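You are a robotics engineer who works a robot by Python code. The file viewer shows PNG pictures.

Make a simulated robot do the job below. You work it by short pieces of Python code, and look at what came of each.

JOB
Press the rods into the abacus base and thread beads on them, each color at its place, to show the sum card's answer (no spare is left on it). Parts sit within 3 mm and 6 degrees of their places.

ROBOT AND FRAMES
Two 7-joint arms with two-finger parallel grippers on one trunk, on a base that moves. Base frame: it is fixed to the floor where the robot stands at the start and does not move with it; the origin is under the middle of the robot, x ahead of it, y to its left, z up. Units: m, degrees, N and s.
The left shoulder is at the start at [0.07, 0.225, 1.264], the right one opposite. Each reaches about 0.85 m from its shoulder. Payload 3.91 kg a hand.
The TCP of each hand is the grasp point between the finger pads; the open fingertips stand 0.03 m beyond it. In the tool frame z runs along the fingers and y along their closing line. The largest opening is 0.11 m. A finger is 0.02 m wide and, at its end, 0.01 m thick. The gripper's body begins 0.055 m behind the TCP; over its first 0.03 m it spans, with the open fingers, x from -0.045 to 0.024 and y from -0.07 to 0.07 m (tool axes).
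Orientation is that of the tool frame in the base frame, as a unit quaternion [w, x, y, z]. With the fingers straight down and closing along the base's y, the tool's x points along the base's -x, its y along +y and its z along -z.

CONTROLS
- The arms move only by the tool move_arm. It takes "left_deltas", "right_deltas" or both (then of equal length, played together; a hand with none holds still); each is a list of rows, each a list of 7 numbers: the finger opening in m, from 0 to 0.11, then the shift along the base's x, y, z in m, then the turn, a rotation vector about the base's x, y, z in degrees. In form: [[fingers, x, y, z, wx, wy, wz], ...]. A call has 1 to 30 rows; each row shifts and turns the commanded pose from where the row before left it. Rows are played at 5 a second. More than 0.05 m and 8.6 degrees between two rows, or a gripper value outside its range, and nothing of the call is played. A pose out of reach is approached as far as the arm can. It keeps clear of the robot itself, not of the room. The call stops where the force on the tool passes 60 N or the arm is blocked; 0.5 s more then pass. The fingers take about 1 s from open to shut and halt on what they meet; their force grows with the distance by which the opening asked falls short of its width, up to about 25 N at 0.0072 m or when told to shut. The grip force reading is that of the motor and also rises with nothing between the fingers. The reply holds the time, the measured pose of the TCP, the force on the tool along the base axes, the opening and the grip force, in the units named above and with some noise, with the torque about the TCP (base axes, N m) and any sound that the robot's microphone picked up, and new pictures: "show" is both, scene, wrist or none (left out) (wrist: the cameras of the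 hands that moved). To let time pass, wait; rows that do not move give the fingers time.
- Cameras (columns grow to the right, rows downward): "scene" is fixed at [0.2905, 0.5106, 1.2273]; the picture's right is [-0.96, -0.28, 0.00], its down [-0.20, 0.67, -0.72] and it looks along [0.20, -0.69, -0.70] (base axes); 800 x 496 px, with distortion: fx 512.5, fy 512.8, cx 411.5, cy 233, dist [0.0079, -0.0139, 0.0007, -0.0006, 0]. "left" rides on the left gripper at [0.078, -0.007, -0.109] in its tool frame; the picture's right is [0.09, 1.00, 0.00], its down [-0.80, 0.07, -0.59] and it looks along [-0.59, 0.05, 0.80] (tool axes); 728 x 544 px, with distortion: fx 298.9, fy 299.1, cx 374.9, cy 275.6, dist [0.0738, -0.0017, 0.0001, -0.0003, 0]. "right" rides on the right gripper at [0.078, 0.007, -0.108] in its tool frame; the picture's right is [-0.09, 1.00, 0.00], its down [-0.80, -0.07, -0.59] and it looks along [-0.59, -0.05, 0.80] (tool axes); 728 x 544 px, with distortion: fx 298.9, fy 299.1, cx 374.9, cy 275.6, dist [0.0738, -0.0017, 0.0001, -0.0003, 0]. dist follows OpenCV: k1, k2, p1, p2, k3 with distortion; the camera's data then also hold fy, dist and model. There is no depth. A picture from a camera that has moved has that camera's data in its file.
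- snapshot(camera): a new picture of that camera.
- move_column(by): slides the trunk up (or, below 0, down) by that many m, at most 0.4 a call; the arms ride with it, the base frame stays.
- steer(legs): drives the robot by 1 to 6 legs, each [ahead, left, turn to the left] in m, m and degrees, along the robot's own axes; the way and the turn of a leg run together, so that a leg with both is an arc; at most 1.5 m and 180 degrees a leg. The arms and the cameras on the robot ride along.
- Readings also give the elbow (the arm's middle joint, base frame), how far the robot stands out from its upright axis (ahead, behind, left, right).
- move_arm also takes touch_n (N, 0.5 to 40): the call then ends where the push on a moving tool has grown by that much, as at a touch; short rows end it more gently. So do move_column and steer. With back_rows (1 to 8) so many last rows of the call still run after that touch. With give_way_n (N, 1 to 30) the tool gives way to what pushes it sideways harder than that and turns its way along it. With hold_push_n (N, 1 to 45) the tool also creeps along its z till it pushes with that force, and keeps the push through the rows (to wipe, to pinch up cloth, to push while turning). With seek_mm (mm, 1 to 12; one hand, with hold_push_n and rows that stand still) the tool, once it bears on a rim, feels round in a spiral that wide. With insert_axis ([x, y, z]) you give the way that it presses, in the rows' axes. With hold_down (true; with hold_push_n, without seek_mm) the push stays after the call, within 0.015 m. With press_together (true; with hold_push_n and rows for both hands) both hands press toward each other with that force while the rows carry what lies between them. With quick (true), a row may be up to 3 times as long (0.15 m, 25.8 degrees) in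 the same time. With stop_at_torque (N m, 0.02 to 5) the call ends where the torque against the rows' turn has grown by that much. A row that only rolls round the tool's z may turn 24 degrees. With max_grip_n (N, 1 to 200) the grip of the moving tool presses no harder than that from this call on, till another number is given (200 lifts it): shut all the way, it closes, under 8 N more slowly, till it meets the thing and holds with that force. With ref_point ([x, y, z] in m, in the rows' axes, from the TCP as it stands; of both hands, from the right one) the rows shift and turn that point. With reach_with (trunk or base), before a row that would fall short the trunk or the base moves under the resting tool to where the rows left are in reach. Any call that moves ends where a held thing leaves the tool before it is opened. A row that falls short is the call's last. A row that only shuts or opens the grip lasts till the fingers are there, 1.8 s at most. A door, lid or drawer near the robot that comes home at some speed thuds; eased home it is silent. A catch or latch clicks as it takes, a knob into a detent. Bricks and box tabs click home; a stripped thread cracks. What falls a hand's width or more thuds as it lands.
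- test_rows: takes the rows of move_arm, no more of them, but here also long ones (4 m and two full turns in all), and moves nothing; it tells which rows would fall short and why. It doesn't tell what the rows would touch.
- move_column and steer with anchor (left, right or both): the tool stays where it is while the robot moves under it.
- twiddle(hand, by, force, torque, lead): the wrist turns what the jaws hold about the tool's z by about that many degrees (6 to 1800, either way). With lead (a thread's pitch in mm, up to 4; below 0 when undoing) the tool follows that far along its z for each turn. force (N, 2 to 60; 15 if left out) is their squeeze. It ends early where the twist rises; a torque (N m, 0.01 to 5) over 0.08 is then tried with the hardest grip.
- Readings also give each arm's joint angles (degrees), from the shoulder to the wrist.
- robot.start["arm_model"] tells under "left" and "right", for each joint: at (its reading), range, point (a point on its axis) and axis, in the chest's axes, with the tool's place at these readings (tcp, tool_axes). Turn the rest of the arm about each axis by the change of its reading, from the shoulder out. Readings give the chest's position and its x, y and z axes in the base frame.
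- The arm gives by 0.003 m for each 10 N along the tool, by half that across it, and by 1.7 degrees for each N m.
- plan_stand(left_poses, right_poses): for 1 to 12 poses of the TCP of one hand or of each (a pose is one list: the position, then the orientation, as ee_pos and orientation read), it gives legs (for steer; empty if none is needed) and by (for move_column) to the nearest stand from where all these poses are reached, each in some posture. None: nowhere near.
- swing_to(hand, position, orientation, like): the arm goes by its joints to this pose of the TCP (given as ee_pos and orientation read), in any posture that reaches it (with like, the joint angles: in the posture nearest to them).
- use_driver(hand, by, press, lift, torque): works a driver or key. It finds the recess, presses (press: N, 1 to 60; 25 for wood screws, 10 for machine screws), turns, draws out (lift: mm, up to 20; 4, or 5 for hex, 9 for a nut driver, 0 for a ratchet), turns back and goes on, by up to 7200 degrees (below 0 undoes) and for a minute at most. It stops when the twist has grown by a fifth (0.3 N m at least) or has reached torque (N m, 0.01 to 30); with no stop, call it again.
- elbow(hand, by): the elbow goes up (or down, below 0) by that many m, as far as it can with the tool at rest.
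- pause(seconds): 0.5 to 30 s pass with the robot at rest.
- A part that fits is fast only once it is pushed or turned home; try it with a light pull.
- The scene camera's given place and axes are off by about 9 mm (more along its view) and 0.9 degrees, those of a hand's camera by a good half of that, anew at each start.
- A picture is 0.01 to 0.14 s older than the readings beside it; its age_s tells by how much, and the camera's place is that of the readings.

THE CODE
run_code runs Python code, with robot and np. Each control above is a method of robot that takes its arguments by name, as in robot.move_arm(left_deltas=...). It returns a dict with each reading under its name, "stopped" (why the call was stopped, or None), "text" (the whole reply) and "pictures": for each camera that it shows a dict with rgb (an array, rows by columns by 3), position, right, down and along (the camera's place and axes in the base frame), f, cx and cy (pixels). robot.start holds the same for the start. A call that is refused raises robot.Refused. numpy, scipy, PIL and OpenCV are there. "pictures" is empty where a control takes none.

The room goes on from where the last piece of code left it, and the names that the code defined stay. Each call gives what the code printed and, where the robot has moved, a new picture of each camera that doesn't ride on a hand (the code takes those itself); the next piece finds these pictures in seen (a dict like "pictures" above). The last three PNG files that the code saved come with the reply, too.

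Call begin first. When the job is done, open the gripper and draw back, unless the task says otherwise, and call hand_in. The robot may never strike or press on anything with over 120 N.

Request:
begin()

```text
The code runs in /workdir/runs/start0.
clock: 0.0
left_ee_pos: [0.4338, 0.0763, 0.8403]
left_orientation: [0.0, 0.0, 1.0, 0.0]
left_contact_force: [0.4, 0.1, 0.4]
left_torque: [-0.01, -0.03, 0.01]
left_grip_width: 0.1101
left_finger_force: 0.1
left_joint angles: [3.2, -3.1, -19.6, 99.3, -8.0, -103.5, 27.5]
left_elbow: [0.1037, 0.2018, 0.9676]
right_ee_pos: [0.4087, -0.3039, 0.8036]
right_orientation: [-0.001, 0.001, 1.0, -0.001]
right_contact_force: [0.8, -0.5, -0.3]
right_torque: [0.0, 0.0, 0.0]
right_grip_width: 0.1101
right_finger_force: 0.1
right_joint angles: [24.1, 51.9, -38.6, 93.5, -83.4, -34.7, 111.9]
right_elbow: [0.163, -0.452, 1.0941]
trunk travel left (down, up): [-0.759, 0.181]
robot x, y, heading: [-0.0021, -0.0041, 0.0]
stands out: [0.485, 0.265, 0.286, 0.53]
chest position: [-0.0023, 0.0017, 1.2648]
chest axes: [[1.0, -0.0006, 0.0011], [0.0006, 1.0, -0.002], [-0.0011, 0.002, 1.0]]
at 0 s; pictures: scene
```

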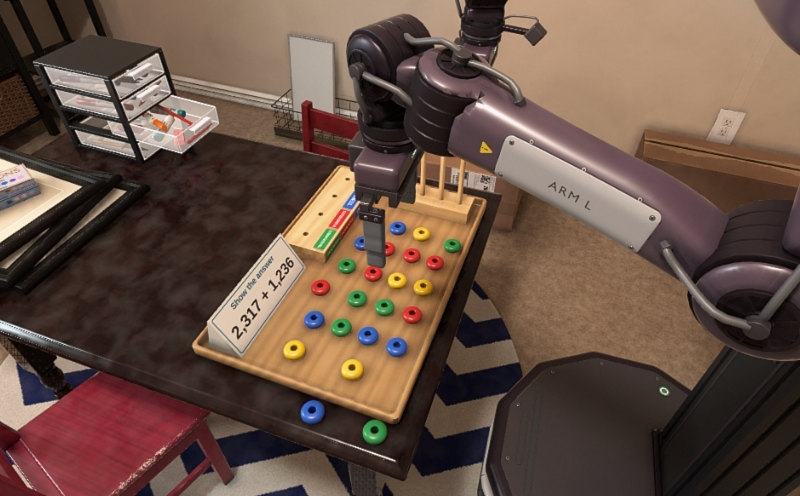

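```python
from PIL import Image
import cv2, json
def save(p,name,scale=1,crop=None):
    im=Image.fromarray(np.asarray(p['rgb']).astype(np.uint8))
    if crop: im=im.crop(crop)
    if scale!=1: im=im.resize((int(im.width*scale),int(im.height*scale)),Image.LANCZOS)
    im.save(name)
print({k:v for k,v in robot.start.items() if k!='pictures'})
s=robot.snapshot(camera='left'); 
print(s.keys())
for k,v in s['pictures']['left'].items():
    if k!='rgb': print(k,v)
L0=s['pictures']['left']
R0=robot.snapshot(camera='right')['pictures']['right']
S0=robot.snapshot(camera='scene')['pictures']['scene']
save(L0,'l.png',1.5);save(R0,'r.png',1.5);save(S0,'s.png',3,(180,130,520,460))
```

```text
{'stopped': None, 'text': 'clock: 0.0\nleft_ee_pos: [0.4338, 0.0763, 0.8403]\nleft_orientation: [0.0, 0.0, 1.0, 0.0]\nleft_contact_force: [0.4, 0.1, 0.4]\nleft_torque: [-0.01, -0.03, 0.01]\nleft_grip_width: 0.1101\nleft_finger_force: 0.1\nleft_joint angles: [3.2, -3.1, -19.6, 99.3, -8.0, -103.5, 27.5]\nleft_elbow: [0.1037, 0.2018, 0.9676]\nright_ee_pos: [0.4087, -0.3039, 0.8036]\nright_orientation: [-0.001, 0.001, 1.0, -0.001]\nright_contact_force: [0.8, -0.5, -0.3]\nright_torque: [0.0, 0.0, 0.0]\nright_grip_width: 0.1101\nright_finger_force: 0.1\nright_joint angles: [24.1, 51.9, -38.6, 93.5, -83.4, -34.7, 111.9]\nright_elbow: [0.163, -0.452, 1.0941]\ntrunk travel left (down, up): [-0.759, 0.181]\nrobot x, y, heading: [-0.0021, -0.0041, 0.0]\nstands out: [0.485, 0.265, 0.286, 0.53]\nchest position: [-0.0023, 0.0017, 1.2648]\nchest axes: [[1.0, -0.0006, 0.0011], [0.0006, 1.0, -0.002], [-0.0011, 0.002, 1.0]]', 'clock': 0.0, 'left_ee_pos': [0.4338, 0.0763, 0.8403], 'left_orientation': [0.0, 0.0, 1.0, 0.0], 'left_contact_force': [0.4, 0.1, 0.4], 'left_torque': [-0.01, -0.03, 0.01], 'left_grip_width':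 0.1101, 'left_finger_force': 0.1, 'left_joint angles': [3.2, -3.1, -19.6, 99.3, -8.0, -103.5, 27.5], 'left_elbow': [0.1037, 0.2018, 0.9676], 'right_ee_pos': [0.4087, -0.3039, 0.8036], 'right_orientation': [-0.001, 0.001, 1.0, -0.001], 'right_contact_force': [0.8, -0.5, -0.3], 'right_torque': [0.0, 0.0, 0.0], 'right_grip_width': 0.1101, 'right_finger_force': 0.1, 'right_joint angles': [24.1, 51.9, -38.6, 93.5, -83.4, -34.7, 111.9], 'right_elbow': [0.163, -0.452, 1.0941], 'trunk travel left (down, up)': [-0.759, 0.181], 'robot x, y, heading': [-0.0021, -0.0041, 0.0], 'stands out': [0.485, 0.265, 0.286, 0.53], 'chest position': [-0.0023, 0.0017, 1.2648], 'chest axes': [[1.0, -0.0006, 0.0011], [0.0006, 1.0, -0.002], [-0.0011, 0.002, 1.0]], 'arm_model': {'left': {'at': [3.21, -3.07, -19.59, 99.31, -8.02, -103.52, 27.55], 'range': [[-66.0, 170.0], [-23.0, 147.0], [-147.0, 147.0], [2.0, 144.0], [-84.0, 84.0], [-115.0, 115.0], [-172.0, 172.0]], 'point': [[0.0714, 0.1524, 0.0], [0.0714, 0.2224, 0.0001], [0.0763, 0.2178, -0.0896], [0.1066, 0.2003, -0.2977], [0.3725, 0.1064, -0.2518], [0.4372, 0.0726, -0.2344], [0.4371, 0.0728, -0.2894]], 'axis': [[0.0, -1.0, -0.002], [0.9985, -0.0001, 0.0548], [-0.0547, 0.0516, 0.9972], [-0.3375, -0.9408, 0.0301], [-0.2061, 0.1051, 0.9729], [-0.4624, -0.8867, -0.0022], [0.0012, -0.0031, 1.0]], 'slides': [False, False, False, False, False, False, False], 'tcp': [0.4369, 0.0732, -0.4244], 'tool_axes': [[-1.0, -0.0001, 0.0012], [-0.0001, 1.0, 0.0031], [-0.0012, 0.0031, -1.0]]}, 'right': {'at': [24.08, 51.9, -38.58, 93.46, -83.39, -34.71, 111.95], 'range': [[-66.0, 170.0], [-23.0, 147.0], [-147.0, 147.0], [2.0, 144.0], [-84.0, 84.0], [-115.0, 115.0], [-172.0, 172.0]], 'point': [[0.0714, -0.1576, -0.0007], [0.0714, -0.2276, -0.0008], [0.094, -0.2983,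 -0.0517], [0.165, -0.4556, -0.173], [0.4267, -0.3478, -0.2115], [0.4107, -0.308, -0.273], [0.4106, -0.3078, -0.328]], 'axis': [[0.0, -1.0, -0.002], [-0.9134, 0.0008, -0.407], [0.2511, -0.7858, -0.5652], [0.3193, -0.484, 0.8148], [0.3058, -0.7611, -0.572], [0.9278, 0.3732, -0.0006], [-0.0017, 0.0027, -1.0]], 'slides': [False, False, False, False, False, False, False], 'tcp': [0.4104, -0.3075, -0.463], 'tool_axes': [[-1.0, 0.0006, 0.0017], [0.0006, 1.0, 0.0027], [-0.0017, 0.0027, -1.0]]}}}
dict_keys(['stopped', 'text', 'taken', 'pictures'])
position [0.3576 0.0701 0.9495]
right [-0.0867  0.9963 -0.001 ]
down [0.8009 0.0702 0.5946]
along [ 0.5924  0.0507 -0.804 ]
f 298.9
cx 374.9
cy 275.6
fy 299.1
dist [ 0.0738 -0.0017  0.0001 -0.0003  0.    ]
model radial
age_s 0.077
at 0 s; pictures: l.png, r.png, s.png
```

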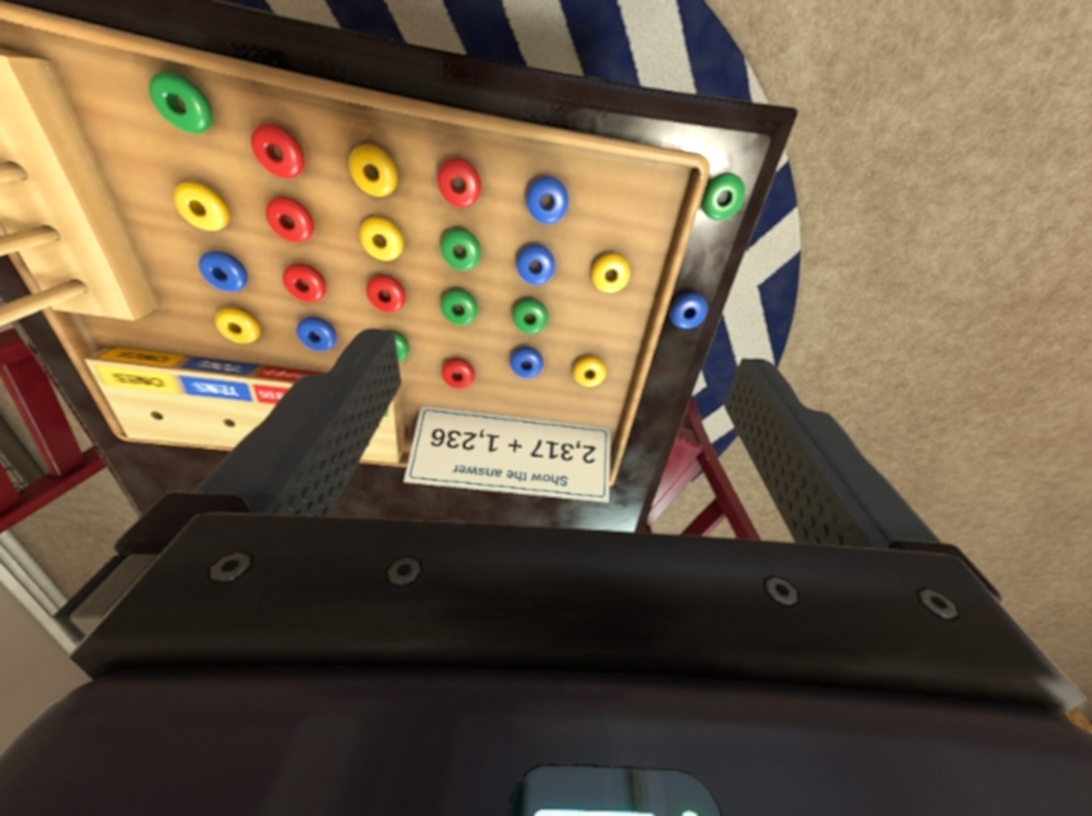

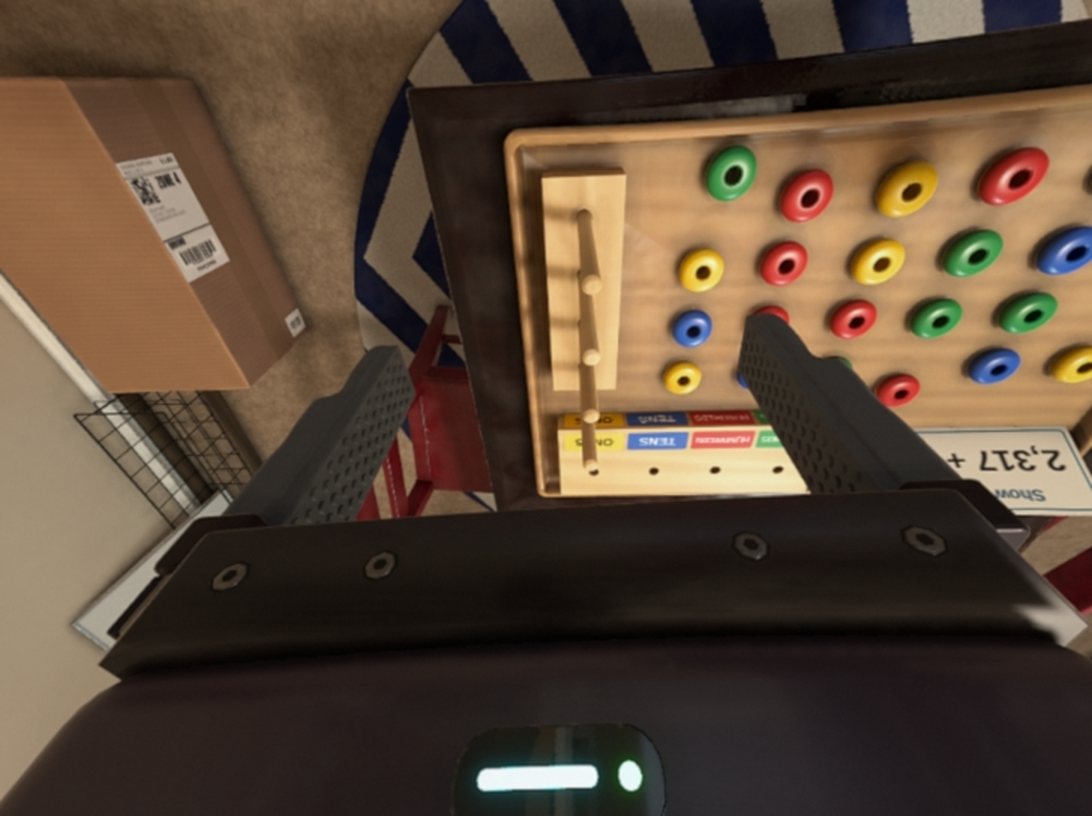

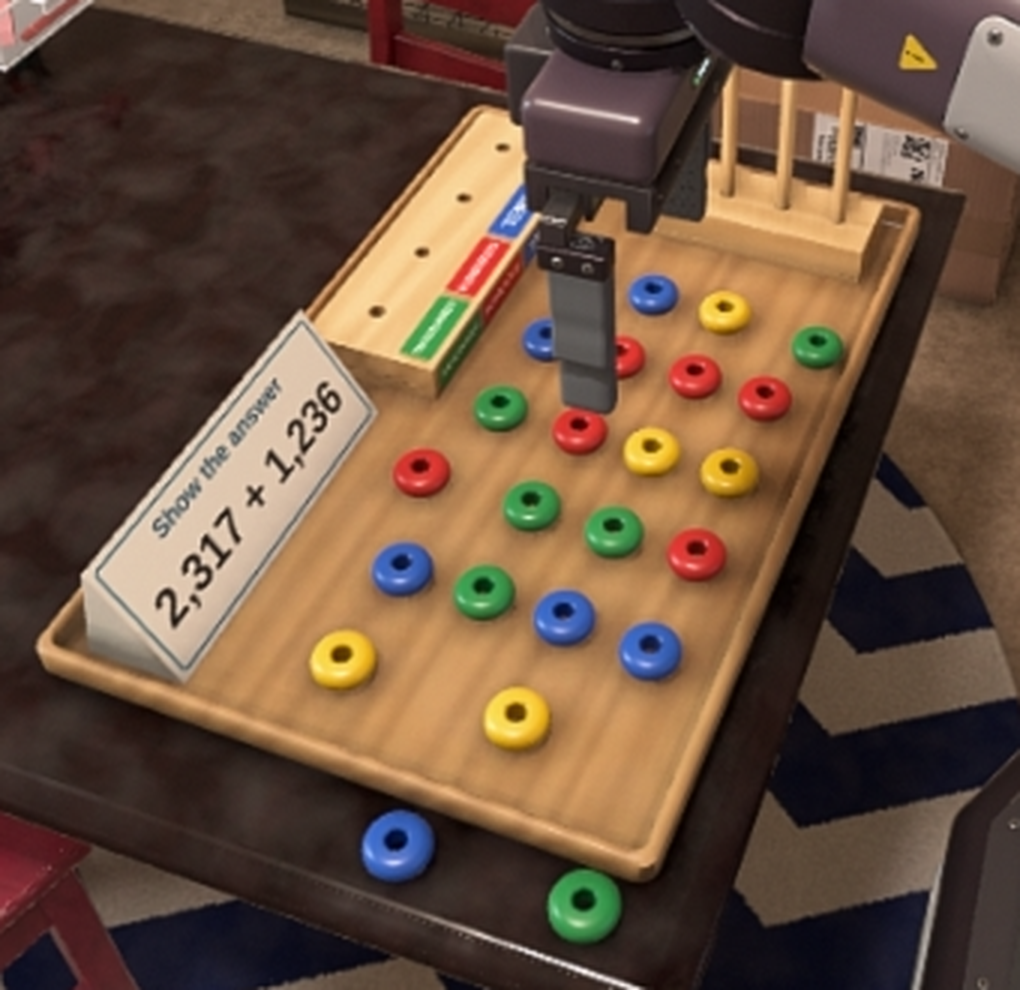

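```python
from scipy.spatial.transform import Rotation as Rot
from scipy.optimize import least_squares
def K_(p): return np.array([[p['f'],0,p['cx']],[0,p['fy'],p['cy']],[0,0,1.]])
def Rm(p):
    R=np.array([p['right'],p['down'],p['along']],float).T
    u,s,vt=np.linalg.svd(R); return u@vt
def ray(p,uv):
    n=cv2.undistortPointsIter(np.array(uv,float).reshape(-1,1,2),K_(p),np.array(p['dist'],float),None,None,(3,50,1e-9)).reshape(-1,2)
    d=np.c_[n,np.ones(len(n))]@Rm(p).T
    d/=np.linalg.norm(d,axis=1)[:,None]
    return np.array(p['position'],float),(d[0] if np.ndim(uv)==1 else d)
def proj(p,X):
    X=np.array(X,float); c=(X.reshape(-1,3)-np.array(p['position']))@Rm(p)
    x=c[:,0]/c[:,2];y=c[:,1]/c[:,2];r2=x*x+y*y;k1,k2,p1,p2,k3=p['dist']
    g=1+k1*r2+k2*r2*r2+k3*r2**3
    xd=x*g+2*p1*x*y+p2*(r2+2*x*x); yd=y*g+p1*(r2+2*y*y)+2*p2*x*y
    o=np.c_[p['f']*xd+p['cx'],p['fy']*yd+p['cy']]
    return o[0] if X.ndim==1 else o
def onz(p,uv,z):
    o,d=ray(p,uv)
    if d.ndim==1: return o+d*(z-o[2])/d[2]
    return o+d*((z-o[2])/d[:,2])[:,None]
def tri(obs):
    A=np.zeros((3,3));b=np.zeros(3)
    for p,uv in obs:
        o,d=ray(p,uv);M=np.eye(3)-np.outer(d,d);A+=M;b+=M@o
    X=np.linalg.solve(A,b)
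    return X,[float(np.linalg.norm(proj(p,X)-uv)) for p,uv in obs]
np.set_printoptions(precision=4,suppress=True,linewidth=150)
def sc(u,v): return (180+u/3,130+v/3)
def h(u,v): return (u/1.5,v/1.5)
print('green r1',tri([(L0,h(177,103)),(R0,h(733,175)),(S0,sc(818,340))]))
print('red r1',tri([(L0,h(457,184)),(R0,h(1019,177)),(S0,sc(697,548))]))
print('yellow r4',tri([(L0,h(235,324)),(R0,h(682,378))]))
print('red r4',tri([(L0,h(457,373)),(R0,h(899,390)),(S0,sc(421,465))]))
print('hole ones',tri([(L0,h(157,415)),(R0,h(594,471)),(S0,sc(502,148))]))
print('hole tens',tri([(L0,h(229,423)),(R0,h(654,471)),(S0,sc(464,198))]))
print('hole hund',tri([(R0,h(715,470)),(S0,sc(422,252))]))
print('hole thou',tri([(R0,h(778,469)),(S0,sc(376,311))]))
print('rod1 base',tri([(R0,h(584,215)),(S0,sc(837,218))]))
print('tray corner',tri([(R0,h(510,133)),(S0,sc(916,208))]))
print('table corner',tri([(R0,h(410,90)),(S0,sc(963,193))]))
save(R0,'r.png',4,(330,80,560,345))
save(L0,'l.png',5,(250,250,430,345))
```

```text
green r1 (array([ 0.4057, -0.1833,  0.5407]), [18.671313266282294, 7.641709653559607, 7.242434429574973])
red r1 (array([0.4315, 0.0048, 0.5465]), [10.912295541810613, 13.279493157193453, 6.143226097476426])
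yellow r4 (array([ 0.5638, -0.2083,  0.5609]), [3.600568028657917, 3.4978014270127633])
red r4 (array([ 0.6055, -0.0066,  0.5459]), [8.253195222685038, 5.311926721042694, 4.848546323056159])
hole ones (array([ 0.6705, -0.296 ,  0.5589]), [16.135111780611062, 0.7523018482147794, 8.174060932775191])
hole tens (array([ 0.6738, -0.2324,  0.5612]), [13.827119712688127, 1.109538665887464, 7.923734484006485])
hole hund (array([ 0.6795, -0.1632,  0.5527]), [2.9421334847681107, 2.439275340543153])
hole thou (array([ 0.6814, -0.0992,  0.5563]), [2.227298624539423, 1.9011682293626937])
rod1 base (array([ 0.4204, -0.2894,  0.5346]), [3.4175537843714694, 1.7525530650355838])
tray corner (array([ 0.3686, -0.3402,  0.5143]), [8.214427924812602, 3.5333132577174777])
table corner (array([ 0.3408, -0.4162,  0.4748]), [10.296522754251649, 3.992442931325037])
at 0 s; pictures: r.png, l.png
```

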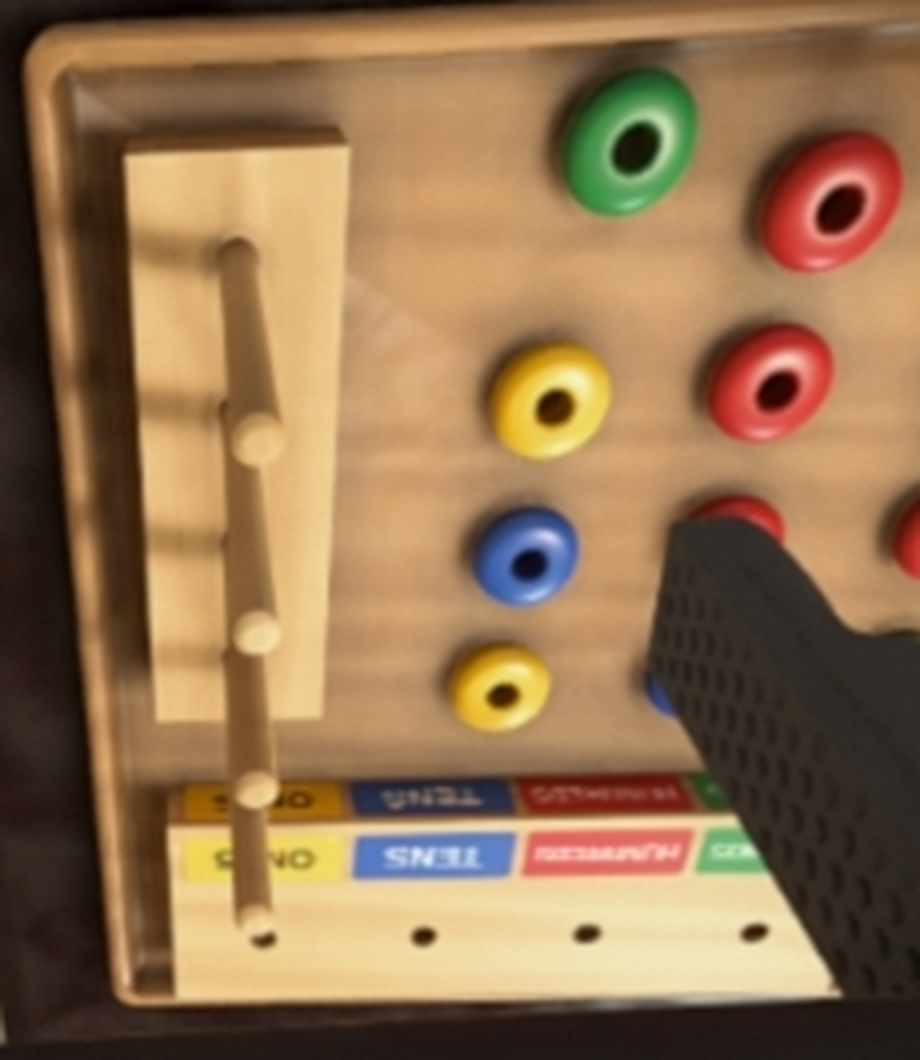

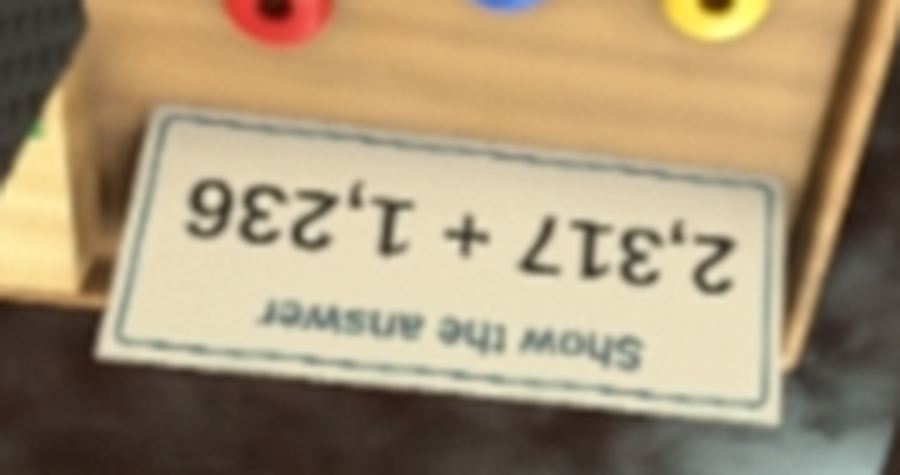

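```python
import time
ST=dict(robot.start)
def upd(r):
    global ST
    for k,v in r.items():
        if k not in('pictures',): ST[k]=v
    return r
def q2R(q): return Rot.from_quat([q[1],q[2],q[3],q[0]]).as_matrix()
def R2q(R):
    q=Rot.from_matrix(R).as_quat(); return [float(q[3]),float(q[0]),float(q[1]),float(q[2])]
def pose(hand): return np.array(ST[hand+'_ee_pos'],float),q2R(ST[hand+'_orientation'])
RD=np.diag([-1.,1,-1])
def ori(yaw=0,tilt=0,roll=0):
    # yaw about base z; tilt>0: fingers lean toward the tool's +x side (camera goes on top)
    return Rot.from_euler('z',yaw,degrees=True).as_matrix()@RD@Rot.from_euler('y',tilt,degrees=True).as_matrix()@Rot.from_euler('x',roll,degrees=True).as_matrix()
def rows_to(p0,R0_,p1,R1,g,step=0.03,astep=6,nmin=1):
    d=np.array(p1,float)-p0; w=Rot.from_matrix(R1@R0_.T).as_rotvec(degrees=True)
    n=int(max(nmin,np.ceil(np.linalg.norm(d)/step),np.ceil(np.linalg.norm(w)/astep)))
    return [[float(g),*map(float,d/n),*map(float,w/n)] for _ in range(n)]
print(ori(0,30)); print(ori(180,30))
for nm,R in [('down',ori(0,0)),('down180',ori(180,0)),('t180,-30',ori(180,-30)),('t180,-45',ori(180,-45))]:
    ps=[[0.68,-0.10,0.58]+R2q(R),[0.68,-0.30,0.58]+R2q(R),[0.68,-0.10,0.74]+R2q(R),[0.42,-0.29,0.8]+R2q(R),[0.42,0.07,0.56]+R2q(R),[0.6,0.07,0.56]+R2q(R)]
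    r=robot.plan_stand(right_poses=ps); print(nm,R[:,2],R[:,0],r['text'])
print('base outline',[onz(S0,uv,0.25) for uv in [(483,470),(498,400),(535,365),(590,351)]])
print('base outline',[onz(S0,uv,0.35) for uv in [(483,470),(498,400),(535,365),(590,351)]])
print('table',[onz(S0,uv,0.52) for uv in [(406,478),(501,195),(0,325)]])
```

```text
[[-0.866  0.    -0.5  ]
 [ 0.     1.     0.   ]
 [ 0.5    0.    -0.866]]
[[ 0.866 -0.     0.5  ]
 [-0.    -1.    -0.   ]
 [ 0.5    0.    -0.866]]
down [ 0.  0. -1.] [-1.  0.  0.] legs: [[0.15, 0.075, 0.0]]
by: -0.3
down180 [ 0.  0. -1.] [ 1. -0.  0.] legs: [[0.15, 0.075, 0.0]]
by: -0.3
t180,-30 [-0.5    0.    -0.866] [ 0.866 -0.    -0.5  ] legs: [[0.15, 0.0, 0.0], [0.0, 0.0, 30.0]]
by: -0.4
t180,-45 [-0.7071  0.     -0.7071] [ 0.7071 -0.     -0.7071] legs: [[0.15, 0.075, 0.0], [0.0, 0.0, 30.0]]
by: -0.4
base outline [array([0.2703, 0.1099, 0.25  ]), array([ 0.2668, -0.0364,  0.25  ]), array([ 0.2035, -0.14  ,  0.25  ]), array([ 0.0908, -0.2099,  0.25  ])]
base outline [array([0.2724, 0.1509, 0.35  ]), array([0.2692, 0.0195, 0.35  ]), array([ 0.2124, -0.0734,  0.35  ]), array([ 0.1112, -0.1362,  0.35  ])]
table [array([0.372 , 0.2596, 0.52  ]), array([ 0.3459, -0.3575,  0.52  ]), array([1.0954, 0.2161, 0.52  ])]
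at 0 s; pictures: scene
```

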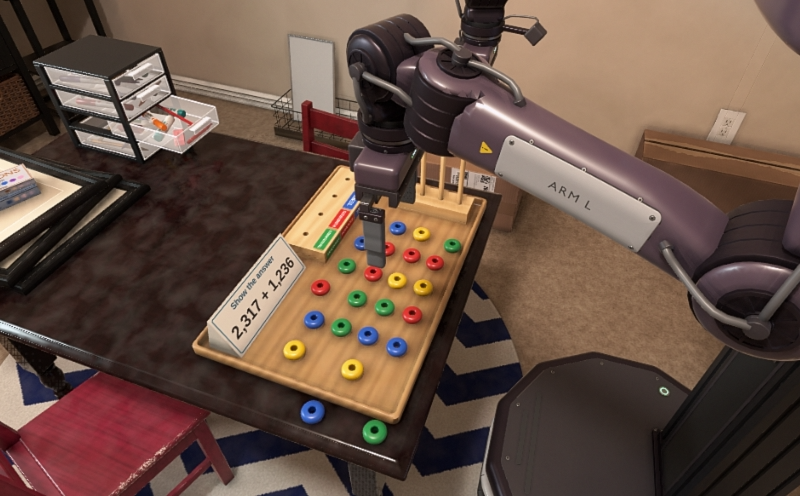

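```python
AM=robot.start['arm_model']
def fk(hand,q):
    m=AM[hand]; R=np.eye(3); t=np.zeros(3); pts=[]
    for i in range(7):
        a=np.array(m['axis'][i]);a/=np.linalg.norm(a);p=np.array(m['point'][i])
        pts.append(R@p+t)
        Ri=Rot.from_rotvec(a*np.radians(q[i]-m['at'][i])).as_matrix()
        t=t+R@(p-Ri@p); R=R@Ri
    return R@np.array(m['tcp'])+t, R@np.array(m['tool_axes']).T, np.array(pts)
def ik(hand,p,R,chest,q0=None,n=12,w=0.002,seed=0):
    m=AM[hand]; lo,hi=np.array(m['range']).T; mid=(lo+hi)/2; out=[]
    rng=np.random.default_rng(seed)
    for k in range(n):
        qs=np.clip(q0,lo+.1,hi-.1) if (q0 is not None and k==0) else lo+(hi-lo)*rng.uniform(.1,.9,7)
        def f(q,w):
            P,Q,_=fk(hand,q)
            return np.r_[(P+chest-p)*5,Rot.from_matrix(Q@R.T).as_rotvec(),w*((q-mid)/(hi-mid))**3*10]
        r=least_squares(f,qs,bounds=(lo,hi),args=(w,),max_nfev=60,x_scale=50)
        e=np.linalg.norm(r.fun[:6])
        if e<0.01: out.append((min(np.min(r.x-lo),np.min(hi-r.x)),r.x))
    out.sort(key=lambda a:-a[0]); return out
t=time.time()
for cz in (1.0,0.9):
  for yaw,tl in [(180,30),(180,45),(210,35),(150,35),(90,0)]:
    print('chest',cz,'yaw',yaw,'tilt',tl)
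    for p in [(0.66,-0.10,0.59),(0.66,-0.30,0.59),(0.66,-0.10,0.72),(0.41,-0.29,0.76),(0.41,-0.18,0.56),(0.42,0.07,0.56),(0.6,0.07,0.56)]:
        o=ik('right',np.array(p),ori(yaw,tl),np.array([0,0,cz]),n=3)
        print('   ',p,(round(o[0][0]),np.round(o[0][1]),np.round(fk('right',o[0][1])[2][3]+[0,0,cz],2)) if o else None)
print(time.time()-t)
```

```text
chest 1.0 yaw 180 tilt 30
    (0.66, -0.1, 0.59) (38, array([ 52.,  19., -59.,  64., -46., -49., -85.]), array([ 0.3 , -0.31,  0.83]))
    (0.66, -0.3, 0.59) (37, array([ 50.,  41., -56.,  67., -47., -32., -93.]), array([ 0.26, -0.41,  0.85]))
    (0.66, -0.1, 0.72) (27, array([  40.,    4.,  -17.,   76.,  -55.,  -82., -110.]), array([ 0.28, -0.24,  0.78]))
    (0.41, -0.29, 0.76) None
    (0.41, -0.18, 0.56) (25, array([  6.,  52., -45., 119., -27., -62., -93.]), array([ 0.11, -0.45,  0.8 ]))
    (0.42, 0.07, 0.56) (34, array([ 32.,  11., -72.,  93., -34., -81., -73.]), array([ 0.23, -0.27,  0.75]))
    (0.6, 0.07, 0.56) (22, array([ 51.,  -1., -69.,  55., -37., -58., -80.]), array([ 0.31, -0.2 ,  0.81]))
chest 1.0 yaw 180 tilt 45
    (0.66, -0.1, 0.59) (50, array([ 52.,  27., -76.,  75., -20., -48., -87.]), array([ 0.29, -0.35,  0.83]))
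    (0.66, -0.3, 0.59) (59, array([  30.,   42.,  -40.,   78.,  -23.,  -35., -113.]), array([ 0.2 , -0.42,  0.8 ]))
    (0.66, -0.1, 0.72) (37, array([ 52.,  27., -54.,  87., -47., -60., -82.]), array([ 0.29, -0.35,  0.84]))
    (0.41, -0.29, 0.76) (0, array([-25.,  56.,  24., 144., -67., -45., -73.]), array([ 0.02, -0.48,  0.85]))
    (0.41, -0.18, 0.56) (25, array([  25.,   58.,  -87.,  119.,   32.,  -55., -119.]), array([ 0.15, -0.47,  0.84]))
    (0.42, 0.07, 0.56) (34, array([  51.,   11., -101.,   94.,  -25.,  -81.,  -55.]), array([ 0.3 , -0.27,  0.81]))
    (0.6, 0.07, 0.56) (27, array([ 51.,   4., -85.,  64., -12., -60., -85.]), array([ 0.3 , -0.23,  0.81]))
chest 1.0 yaw 210 tilt 35
    (0.66, -0.1, 0.59) (45, array([  62.,   29.,  -80.,   67.,  -39.,  -19., -100.]), array([ 0.31, -0.36,  0.87]))
    (0.66, -0.3, 0.59) None
    (0.66, -0.1, 0.72) None
    (0.41, -0.29, 0.76) (8, array([140.,  -5., 139., 135.,  57.,  -8., -53.]), array([ 0.28, -0.21,  1.22]))
    (0.41, -0.18, 0.56) None
    (0.42, 0.07, 0.56) (44, array([ 45.,  23., -88., 100., -28., -58., -88.]), array([ 0.27, -0.32,  0.8 ]))
    (0.6, 0.07, 0.56) (33, array([ 56.,  10., -81.,  64., -34., -35., -96.]), array([ 0.32, -0.26,  0.83]))
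chest 1.0 yaw 150 tilt 35
    (0.66, -0.1, 0.59) (34, array([ 52.,  11., -60.,  58., -40., -68., -63.]), array([ 0.31, -0.27,  0.82]))
    (0.66, -0.3, 0.59) (44, array([ 44.,  34., -49.,  69., -40., -57., -75.]), array([ 0.26, -0.38,  0.82]))
    (0.66, -0.1, 0.72) (24, array([ 45.,   7., -34.,  74., -37., -91., -86.]), array([ 0.3 , -0.25,  0.8 ]))
    (0.41, -0.29, 0.76) (2, array([ -11.,   10.,    7.,  142.,  -24., -101., -130.]), array([ 0.03, -0.28,  0.71]))
    (0.41, -0.18, 0.56) (29, array([ 20.,  45., -60., 115., -33., -84., -55.]), array([ 0.16, -0.43,  0.79]))
    (0.42, 0.07, 0.56) (17, array([ 33.,   3., -79.,  84.,  -9., -98., -67.]), array([ 0.24, -0.22,  0.75]))
    (0.6, 0.07, 0.56) (11, array([ 48., -12., -67.,  43., -17., -75., -73.]), array([ 0.29, -0.15,  0.81]))
chest 1.0 yaw 90 tilt 0
    (0.66, -0.1, 0.59) (17, array([ 55.,  -6.,  -9.,  27., -32., -82., -48.]), array([ 0.33, -0.19,  0.85]))
    (0.66, -0.3, 0.59) (29, array([ 53.,  11.,   2.,  31., -40., -83., -61.]), array([ 0.32, -0.28,  0.84]))
    (0.66, -0.1, 0.72) (9, array([  52.,   -9.,  -10.,   53.,    6., -106.,  -83.]), array([ 0.32, -0.17,  0.83]))
    (0.41, -0.29, 0.76) None
    (0.41, -0.18, 0.56) (20, array([  79.,   42., -111.,  103.,  -64.,  -14.,   59.]), array([ 0.3 , -0.41,  0.95]))
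    (0.42, 0.07, 0.56) (17, array([  80.,   -4., -112.,   73.,  -67.,   -4.,   79.]), array([ 0.36, -0.19,  0.94]))
    (0.6, 0.07, 0.56) (1, array([ 54., -22., -19.,  20., -12., -77., -49.]), array([ 0.3 , -0.11,  0.85]))
chest 0.9 yaw 180 tilt 30
    (0.66, -0.1, 0.59) (29, array([  42.,    9.,  -25.,   74.,  -55.,  -74., -102.]), array([ 0.28, -0.27,  0.69]))
    (0.66, -0.3, 0.59) (18, array([  36.,   23.,   -4.,   74.,  -66.,  -65., -114.]), array([ 0.25, -0.34,  0.69]))
    (0.66, -0.1, 0.72) (16, array([  43.,   -7.,   -5.,   83.,  -43.,  -99., -131.]), array([ 0.29, -0.19,  0.7 ]))
    (0.41, -0.29, 0.76) None
    (0.41, -0.18, 0.56) (13, array([ -15.,    9.,   -1.,  131.,  -51.,  -83., -122.]), array([ 0.01, -0.27,  0.61]))
    (0.42, 0.07, 0.56) (18, array([  23.,    8.,  -59.,  106.,  -20.,  -97., -101.]), array([ 0.2 , -0.25,  0.63]))
    (0.6, 0.07, 0.56) (21, array([ 47.,  -2., -49.,  67., -49., -75., -84.]), array([ 0.3, -0.2,  0.7]))
chest 0.9 yaw 180 tilt 45
    (0.66, -0.1, 0.59) (45, array([ 51.,  28., -58.,  85., -39., -58., -86.]), array([ 0.29, -0.35,  0.73]))
    (0.66, -0.3, 0.59) (43, array([  34.,   46.,  -32.,   88.,  -41.,  -42., -102.]), array([ 0.21, -0.43,  0.73]))
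    (0.66, -0.1, 0.72) (31, array([  41.,    8.,  -19.,   91.,  -51.,  -82., -109.]), array([ 0.28, -0.26,  0.69]))
    (0.41, -0.29, 0.76) None
    (0.41, -0.18, 0.56) (9, array([  31.,   69.,  -77.,  135.,    6.,  -66., -100.]), array([ 0.14, -0.5 ,  0.79]))
    (0.42, 0.07, 0.56) (22, array([ 41.,  15., -81., 108., -26., -93., -73.]), array([ 0.27, -0.28,  0.68]))
    (0.6, 0.07, 0.56) (30, array([ 56.,   7., -74.,  77., -35., -69., -73.]), array([ 0.32, -0.25,  0.73]))
chest 0.9 yaw 210 tilt 35
    (0.66, -0.1, 0.59) None
    (0.66, -0.3, 0.59) None
    (0.66, -0.1, 0.72) None
    (0.41, -0.29, 0.76) (7, array([158., -15., 133., 137.,  60.,   9., -44.]), array([ 0.2 , -0.17,  1.17]))
    (0.41, -0.18, 0.56) None
    (0.42, 0.07, 0.56) (24, array([ 75.,  17., -98., 110., -60., -47., -40.]), array([ 0.35, -0.3 ,  0.82]))
    (0.6, 0.07, 0.56) (33, array([ 66.,  13., -79.,  75., -51., -36., -80.]), array([ 0.34, -0.27,  0.78]))
chest 0.9 yaw 150 tilt 35
    (0.66, -0.1, 0.59) (28, array([ 46.,   9., -39.,  71., -41., -87., -79.]), array([ 0.3 , -0.26,  0.7 ]))
    (0.66, -0.3, 0.59) (37, array([ 36.,  26., -19.,  80., -47., -77., -92.]), array([ 0.25, -0.35,  0.69]))
    (0.66, -0.1, 0.72) (12, array([  49.,    3.,  -29.,   81.,  -19., -103., -109.]), array([ 0.31, -0.23,  0.71]))
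    (0.41, -0.29, 0.76) None
    (0.41, -0.18, 0.56) (15, array([  1.,  36., -33., 129., -24., -97., -85.]), array([ 0.09, -0.39,  0.65]))
    (0.42, 0.07, 0.56) (4, array([  35.,    3.,  -74.,   97.,   -1., -111.,  -80.]), array([ 0.25, -0.22,  0.66]))
    (0.6, 0.07, 0.56) (14, array([ 48.,  -9., -56.,  60., -22., -90., -77.]), array([ 0.3 , -0.16,  0.71]))
chest 0.9 yaw 90 tilt 0
    (0.66, -0.1, 0.59) (15, array([ 60.,  -8.,   3.,  35., -55., -98., -30.]), array([ 0.34, -0.19,  0.77]))
    (0.66, -0.3, 0.59) (12, array([  95.,   14., -135.,   33.,  -67.,   39.,   24.]), array([ 0.37, -0.29,  0.91]))
    (0.66, -0.1, 0.72) (0, array([ 110.,   -8., -147.,   36.,  -67.,   59.,   46.]), array([ 0.35, -0.17,  0.99]))
    (0.41, -0.29, 0.76) None
    (0.41, -0.18, 0.56) None
    (0.42, 0.07, 0.56) (19, array([ 100.,   -4., -116.,   87.,  -64.,   11.,   91.]), array([ 0.37, -0.19,  0.94]))
    (0.6, 0.07, 0.56) (2, array([ 59., -21., -12.,  29., -51., -90., -15.]), array([ 0.32, -0.12,  0.77]))
47.5016770362854
at 0 s; pictures: none, as the robot has not moved
```

```python
GR={'left':0.11,'right':0.11}
def brief(hand='right'):
    p,R=pose(hand)
    return f"t={ST['clock']} p={p} z={R[:,2]} F={ST[hand+'_contact_force']} T={ST[hand+'_torque']} w={ST[hand+'_grip_width']} ff={ST[hand+'_finger_force']} j={ST[hand+'_joint angles']} stop={ST['stopped']}"
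def mv(hand,rows,**kw):
    r=upd(robot.move_arm(**{hand+'_deltas':rows},**kw))
    GR[hand]=rows[-1][0]
    return r
def goto(hand,p,R=None,g=None,step=0.03,astep=6,hold=0,verbose=True,**kw):
    p0,R0_=pose(hand)
    if R is None: R=R0_
    if g is None: g=GR[hand]
    rows=rows_to(p0,R0_,p,R,g,step,astep)+[[g,0,0,0,0,0,0]]*hold
    for i in range(0,len(rows),30):
        r=mv(hand,rows[i:i+30],**kw)
        if r['stopped']: print('STOP',r['stopped']); break
    p1,R1=pose(hand)
    if verbose: print(brief(hand),'err mm',np.round((p1-p)*1000,1),'deg',np.round(Rot.from_matrix(R1@R.T).as_rotvec(degrees=True),2))
    return r
p0,R0_=pose('left')
print(robot.test_rows(left_deltas=rows_to(p0,R0_,[0.30,0.42,0.95],RD,0.11))['text'])
p0,R0_=pose('right')
print(robot.test_rows(right_deltas=rows_to(p0,R0_,[0.45,-0.25,0.88],RD,0.11)+[[0.11,0,0,0,0,0,7.5]]*24)['text'])
```

```text
left hand would fall short: row 2, 3, 4, 5, 6, 7, 8, 9, 10, 11, 12, 13 (row 2: the arm would meet the robot's body; short by 0.017 m and 0.0 degrees; another posture of the arm reaches the last pose; with reach_with the robot looks for a place from which the rows are in reach)
every row is in reach
at 0 s; pictures: scene
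```

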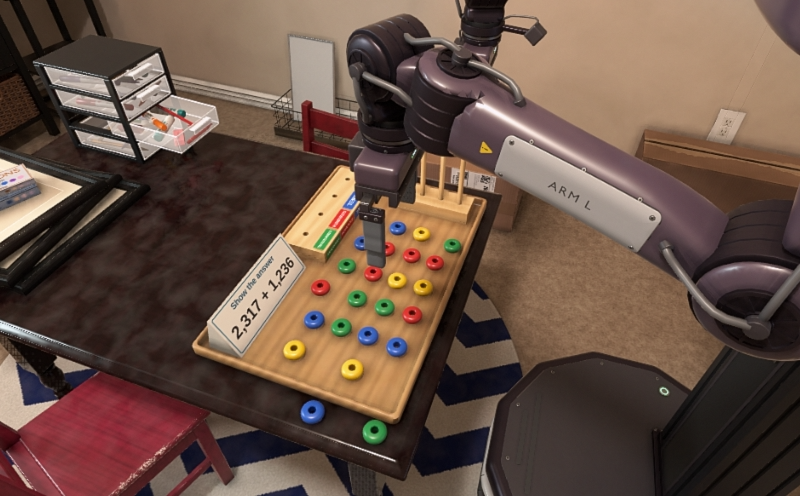

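```python
p0,R0_=pose('left')
for tgt,R in [([0.43,0.45,0.84],RD),([0.40,0.48,0.86],RD),([0.30,0.55,0.86],RD),([0.30,0.55,0.86],ori(40,0)),([0.35,0.55,0.9],ori(30,-20))]:
    print(tgt,robot.test_rows(left_deltas=rows_to(p0,R0_,tgt,R,0.11))['text'])
```

```text
[0.43, 0.45, 0.84] left hand would fall short: row 3, 4, 5, 6, 7, 8, 9, 10, 11, 12, 13 (row 3: the arm would meet the robot's body; short by 0.019 m and 0.0 degrees; another posture of the arm reaches the last pose; with reach_with the robot looks for a place from which the rows are in reach)
[0.4, 0.48, 0.86] left hand would fall short: row 3, 4, 5, 6, 7, 8, 9, 10, 11, 12, 13, 14 (row 3: the arm would meet the robot's body; short by 0.027 m and 0.0 degrees; another posture of the arm reaches the last pose; with reach_with the robot looks for a place from which the rows are in reach)
[0.3, 0.55, 0.86] left hand would fall short: row 3, 4, 5, 6, 7, 8, 9, 10, 11, 12, 13, 14, 15, 16, 17 (row 3: the arm would meet the robot's body; short by 0.027 m and 0.0 degrees; another posture of the arm reaches the last pose; with reach_with the robot looks for a place from which the rows are in reach)
[0.3, 0.55, 0.86] left hand would fall short: row 5, 6, 7, 8, 9, 10, 11, 12, 13, 14, 15, 16, 17 (row 5: the arm would meet the robot's body; short by 0.028 m and 2.0 degrees; another posture of the arm reaches the last pose; with reach_with the robot looks for a place from which the rows are in reach)
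[0.35, 0.55, 0.9] left hand would fall short: row 7, 8, 9, 10, 11, 12, 13, 14, 15, 16, 17 (row 7: the arm would meet the robot's body; short by 0.028 m and 2.0 degrees; another posture of the arm reaches the last pose; with reach_with the robot looks for a place from which the rows are in reach)
at 0 s; pictures: scene
```

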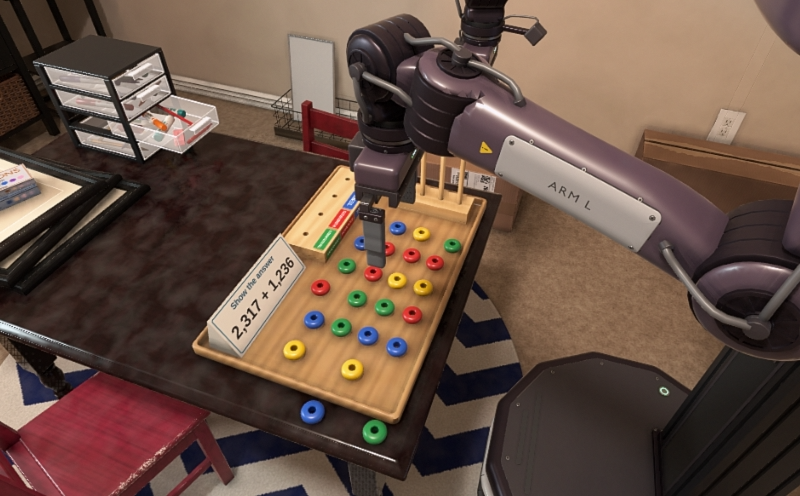

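```python
r=upd(robot.elbow(hand='left',by=0.06)); print(r['text'])
p0,R0_=pose('left')
for tgt,R in [([0.43,0.45,0.84],RD),([0.30,0.55,0.86],RD),([0.30,0.55,0.86],ori(40,0)),([0.35,0.55,0.9],ori(30,-20))]:
    print(tgt,robot.test_rows(left_deltas=rows_to(p0,R0_,tgt,R,0.11))['text'])
```

```text
clock: 0.7
left_ee_pos: [0.4349, 0.0768, 0.8406]
left_orientation: [0.0, 0.0, 1.0, 0.0]
left_contact_force: [0.0, 0.4, 0.0]
left_torque: [-0.02, -0.02, 0.02]
left_grip_width: 0.1101
left_finger_force: 0.1
left_joint angles: [3.1, -3.1, -19.3, 99.4, -8.1, -103.4, 27.3]
left_elbow: [0.1052, 0.2043, 0.9637]
left hand out of reach, approached as far as the arm can: row 1
right_ee_pos: [0.4083, -0.3039, 0.8033]
right_orientation: [-0.001, 0.001, 1.0, -0.002]
right_contact_force: [-1.0, 0.5, 0.7]
right_torque: [0.0, 0.0, 0.03]
right_grip_width: 0.1101
right_finger_force: 0.2
right_joint angles: [24.2, 51.8, -38.7, 93.5, -83.5, -34.9, 112.2]
right_elbow: [0.1646, -0.456, 1.0919]
trunk travel left (down, up): [-0.759, 0.181]
robot x, y, heading: [-0.0011, -0.0008, 0.0]
stands out: [0.486, 0.265, 0.285, 0.53]
chest position: [-0.0007, 0.0008, 1.265]
chest axes: [[1.0, -0.0019, 0.0001], [0.0019, 1.0, -0.0015], [-0.0001, 0.0015, 1.0]]
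[0.43, 0.45, 0.84] left hand would fall short: row 3, 4, 5, 6, 7, 8, 9, 10, 11, 12, 13 (row 3: the arm would meet the robot's body; short by 0.016 m and 0.0 degrees; another posture of the arm reaches the last pose; with reach_with the robot looks for a place from which the rows are in reach)
[0.3, 0.55, 0.86] left hand would fall short: row 3, 4, 5, 6, 7, 8, 9, 10, 11, 12, 13, 14, 15, 16, 17 (row 3: the arm would meet the robot's body; short by 0.027 m and 0.0 degrees; another posture of the arm reaches the last pose; with reach_with the robot looks for a place from which the rows are in reach)
[0.3, 0.55, 0.86] left hand would fall short: row 5, 6, 7, 8, 9, 10, 11, 12, 13, 14, 15, 16, 17 (row 5: the arm would meet the robot's body; short by 0.028 m and 2.0 degrees; another posture of the arm reaches the last pose; with reach_with the robot looks for a place from which the rows are in reach)
[0.35, 0.55, 0.9] left hand would fall short: row 7, 8, 9, 10, 11, 12, 13, 14, 15, 16, 17 (row 7: the arm would meet the robot's body; short by 0.028 m and 2.0 degrees; another posture of the arm reaches the last pose; with reach_with the robot looks for a place from which the rows are in reach)
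at 1 s; pictures: scene
```

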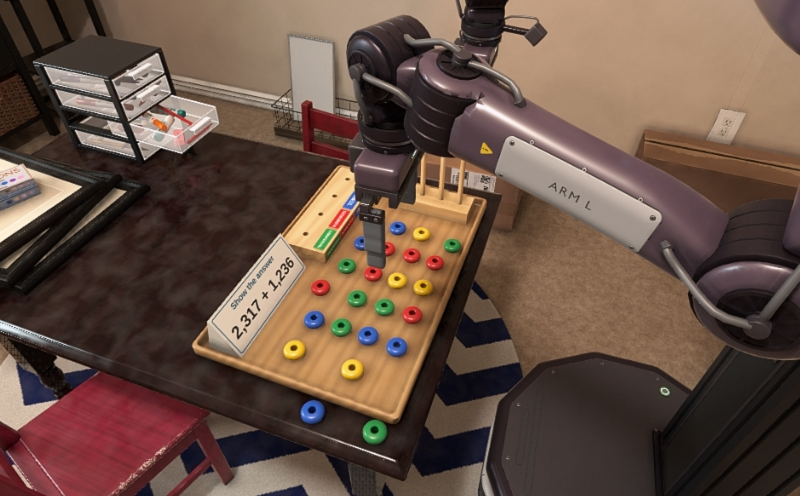

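```python
ch=np.array(ST['chest position'])
o=ik('left',np.array([0.28,0.55,0.90]),ori(30,-10),ch,q0=np.array([10,30,-20,90,0,-90,20]),n=4)
for m,q in o: print(round(m),np.round(q),fk('left',q)[2][3]+ch)
p0,R0_=pose('left')
rows=rows_to(p0,R0_,[0.54,0.12,0.86],ori(0,-20),0.11)+rows_to(np.array([0.54,0.12,0.86]),ori(0,-20),[0.42,0.50,0.88],ori(30,-20),0.11)+rows_to(np.array([0.42,0.50,0.88]),ori(30,-20),[0.28,0.58,0.88],ori(40,-10),0.11)
print(len(rows),robot.test_rows(left_deltas=rows)['text'])
```

```text
33 [ 38. 111. -77. 111. -42.  -2. 123.] [0.018  0.5097 1.3396]
15 [138.  38. 132. 113.  16.   5. 156.] [0.2342 0.4179 1.4258]
10 [  -2.    3.   52.  112.   28. -105.  -49.] [0.0715 0.2544 0.966 ]
0 [  83.    7.  106.  106.   76.  -20. -172.] [0.3639 0.2765 1.2247]
24 left hand would fall short: row 21 (row 21: the arm would meet the robot's body; short by 0.007 m and 1.0 degrees; another posture of the arm reaches the last pose; with reach_with the robot looks for a place from which the rows are in reach)
at 1 s; pictures: scene
```

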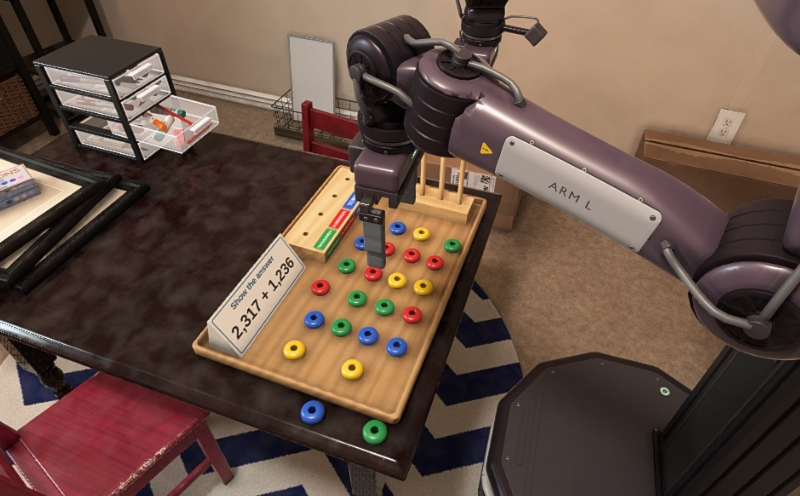

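```python
goto('left',[0.54,0.12,0.86],ori(0,-20))
goto('left',[0.42,0.50,0.88],ori(30,-20))
p0,R0_=pose('left')
print(robot.test_rows(left_deltas=rows_to(p0,R0_,[0.36,0.62,0.97],ori(45,-45),0.11))['text'])
goto('right',[0.45,-0.25,0.88],RD)
mv('right',[[0.11,0,0,0,0,0,7.5]]*24); print(brief())
```

```text
t=2.6 p=[0.5412 0.1187 0.8607] z=[ 0.3426 -0.0003 -0.9395] F=[0.0, -0.1, 0.4] T=[0.01, -0.02, 0.01] w=0.1101 ff=0.0 j=[10.9, 4.1, -18.3, 94.7, -8.0, -84.6, 26.5] stop=None err mm [ 1.2 -1.3  0.7] deg [ 0.02 -0.04 -0.11]
t=6.4 p=[0.4182 0.4988 0.8799] z=[ 0.3006  0.1711 -0.9383] F=[0.8, 0.4, -0.1] T=[-0.01, 0.02, -0.02] w=0.1101 ff=0.0 j=[4.8, -2.2, 44.9, 106.0, -14.2, -88.3, -1.1] stop=None err mm [-1.8 -1.2 -0.1] deg [-0.07 -0.31  0.24]
every row is in reach
t=8.3 p=[ 0.45   -0.253   0.8784] z=[-0.002  0.004 -1.   ] F=[0.3, 0.1, -0.4] T=[0.03, -0.01, -0.02] w=0.1101 ff=0.0 j=[60.7, 52.4, -74.3, 96.7, -83.7, -17.8, 130.8] stop=None err mm [ 0.  -3.  -1.6] deg [ 0.23  0.11 -0.11]
t=13.4 p=[ 0.4511 -0.2505  0.8786] z=[ 0.002 -0.002 -1.   ] F=[-0.7, -0.7, 0.0] T=[0.0, -0.01, -0.02] w=0.1101 ff=0.1 j=[87.0, 51.3, -110.0, 99.8, -68.2, -5.6, -42.6] stop=None
at 13 s; pictures: scene
```

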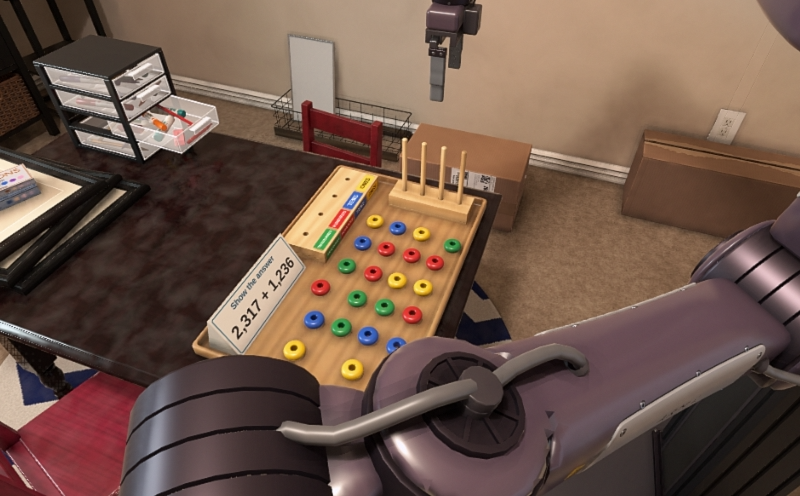

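```python
goto('right',[0.55,-0.18,0.86],ori(180,35))
goto('left',[0.36,0.62,0.92],ori(45,-45))
r=upd(robot.move_column(by=-0.22,anchor='right')); print(r['text'])
```

```text
t=15.1 p=[ 0.5504 -0.1806  0.8596] z=[ 0.5723 -0.0007 -0.82  ] F=[0.6, 0.2, 0.2] T=[-0.01, 0.01, -0.01] w=0.1101 ff=0.0 j=[81.7, 44.0, -115.1, 99.6, -35.2, -37.6, -46.7] stop=None err mm [ 0.4 -0.6 -0.4] deg [-0.18  0.09  0.18]
t=16.6 p=[0.3593 0.6194 0.9202] z=[ 0.498   0.5002 -0.7084] F=[-0.5, 0.8, 0.1] T=[-0.01, 0.05, 0.0] w=0.1101 ff=0.0 j=[5.7, -5.6, 65.2, 110.2, -19.4, -64.0, -2.7] stop=None err mm [-0.7 -0.6  0.2] deg [ 0.17  0.32 -0.22]
clock: 20.4
left_ee_pos: [0.3595, 0.6195, 0.7003]
left_orientation: [0.351, -0.351, 0.855, 0.148]
left_contact_force: [-0.2, -0.7, 0.7]
left_torque: [0.02, 0.02, 0.01]
left_grip_width: 0.1101
left_finger_force: 0.0
left_joint angles: [5.4, -5.3, 64.9, 110.1, -19.3, -64.0, -2.4]
left_elbow: [0.1038, 0.2137, 0.7468]
right_ee_pos: [0.55, -0.181, 0.8599]
right_orientation: [0.002, 0.954, 0.002, 0.3]
right_contact_force: [0.2, 0.1, 0.2]
right_torque: [-0.02, -0.02, -0.03]
right_grip_width: 0.1101
right_finger_force: 0.1
right_joint angles: [103.9, 49.6, -98.9, 113.0, -71.7, -22.1, -29.2]
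right_elbow: [0.2697, -0.4408, 1.0917]
trunk travel left (down, up): [-0.539, 0.401]
robot x, y, heading: [0.001, -0.0001, -0.1]
stands out: [0.577, 0.265, 0.686, 0.506]
chest position: [-0.0022, 0.0034, 1.0449]
chest axes: [[1.0, -0.0009, 0.0007], [0.0009, 1.0, -0.0034], [-0.0007, 0.0034, 1.0]]
at 20 s; pictures: scene
```

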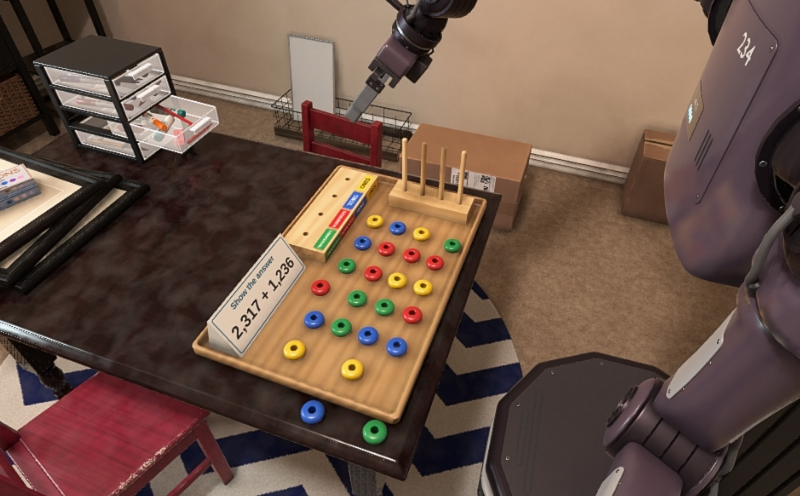

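```python
V=[]
def look(hand='right',store=True,wait=True):
    if wait:
        r=mv(hand,[[GR[hand],0,0,0,0,0,0]]*2,show='wrist')
        p=dict(r['pictures'][hand])
    p['tcp'],p['Rt']=pose(hand); p['hand']=hand; p['w']=ST[hand+'_grip_width']; p['j']=list(ST[hand+'_joint angles'])
    if store: V.append(p)
    return p
p=look(); save(p,'a.png',1.5)
goto('right',[0.58,-0.20,0.76],ori(180,35)); p=look(); save(p,'b.png',1.5)
S1=robot.snapshot(camera='scene')['pictures']['scene']
save(S1,'s.png',4,(280,60,520,300))
```

```text
t=22.3 p=[ 0.5802 -0.2017  0.7597] z=[ 0.5739 -0.0049 -0.8189] F=[-0.4, -0.5, 0.3] T=[0.03, 0.01, 0.01] w=0.1101 ff=0.0 j=[92.1, 49.8, -104.3, 104.0, -54.6, -29.0, -42.0] stop=None err mm [ 0.2 -1.7 -0.3] deg [ 0.06 -0.02 -0.58]
at 23 s; pictures: scene, a.png, b.png, s.png
```

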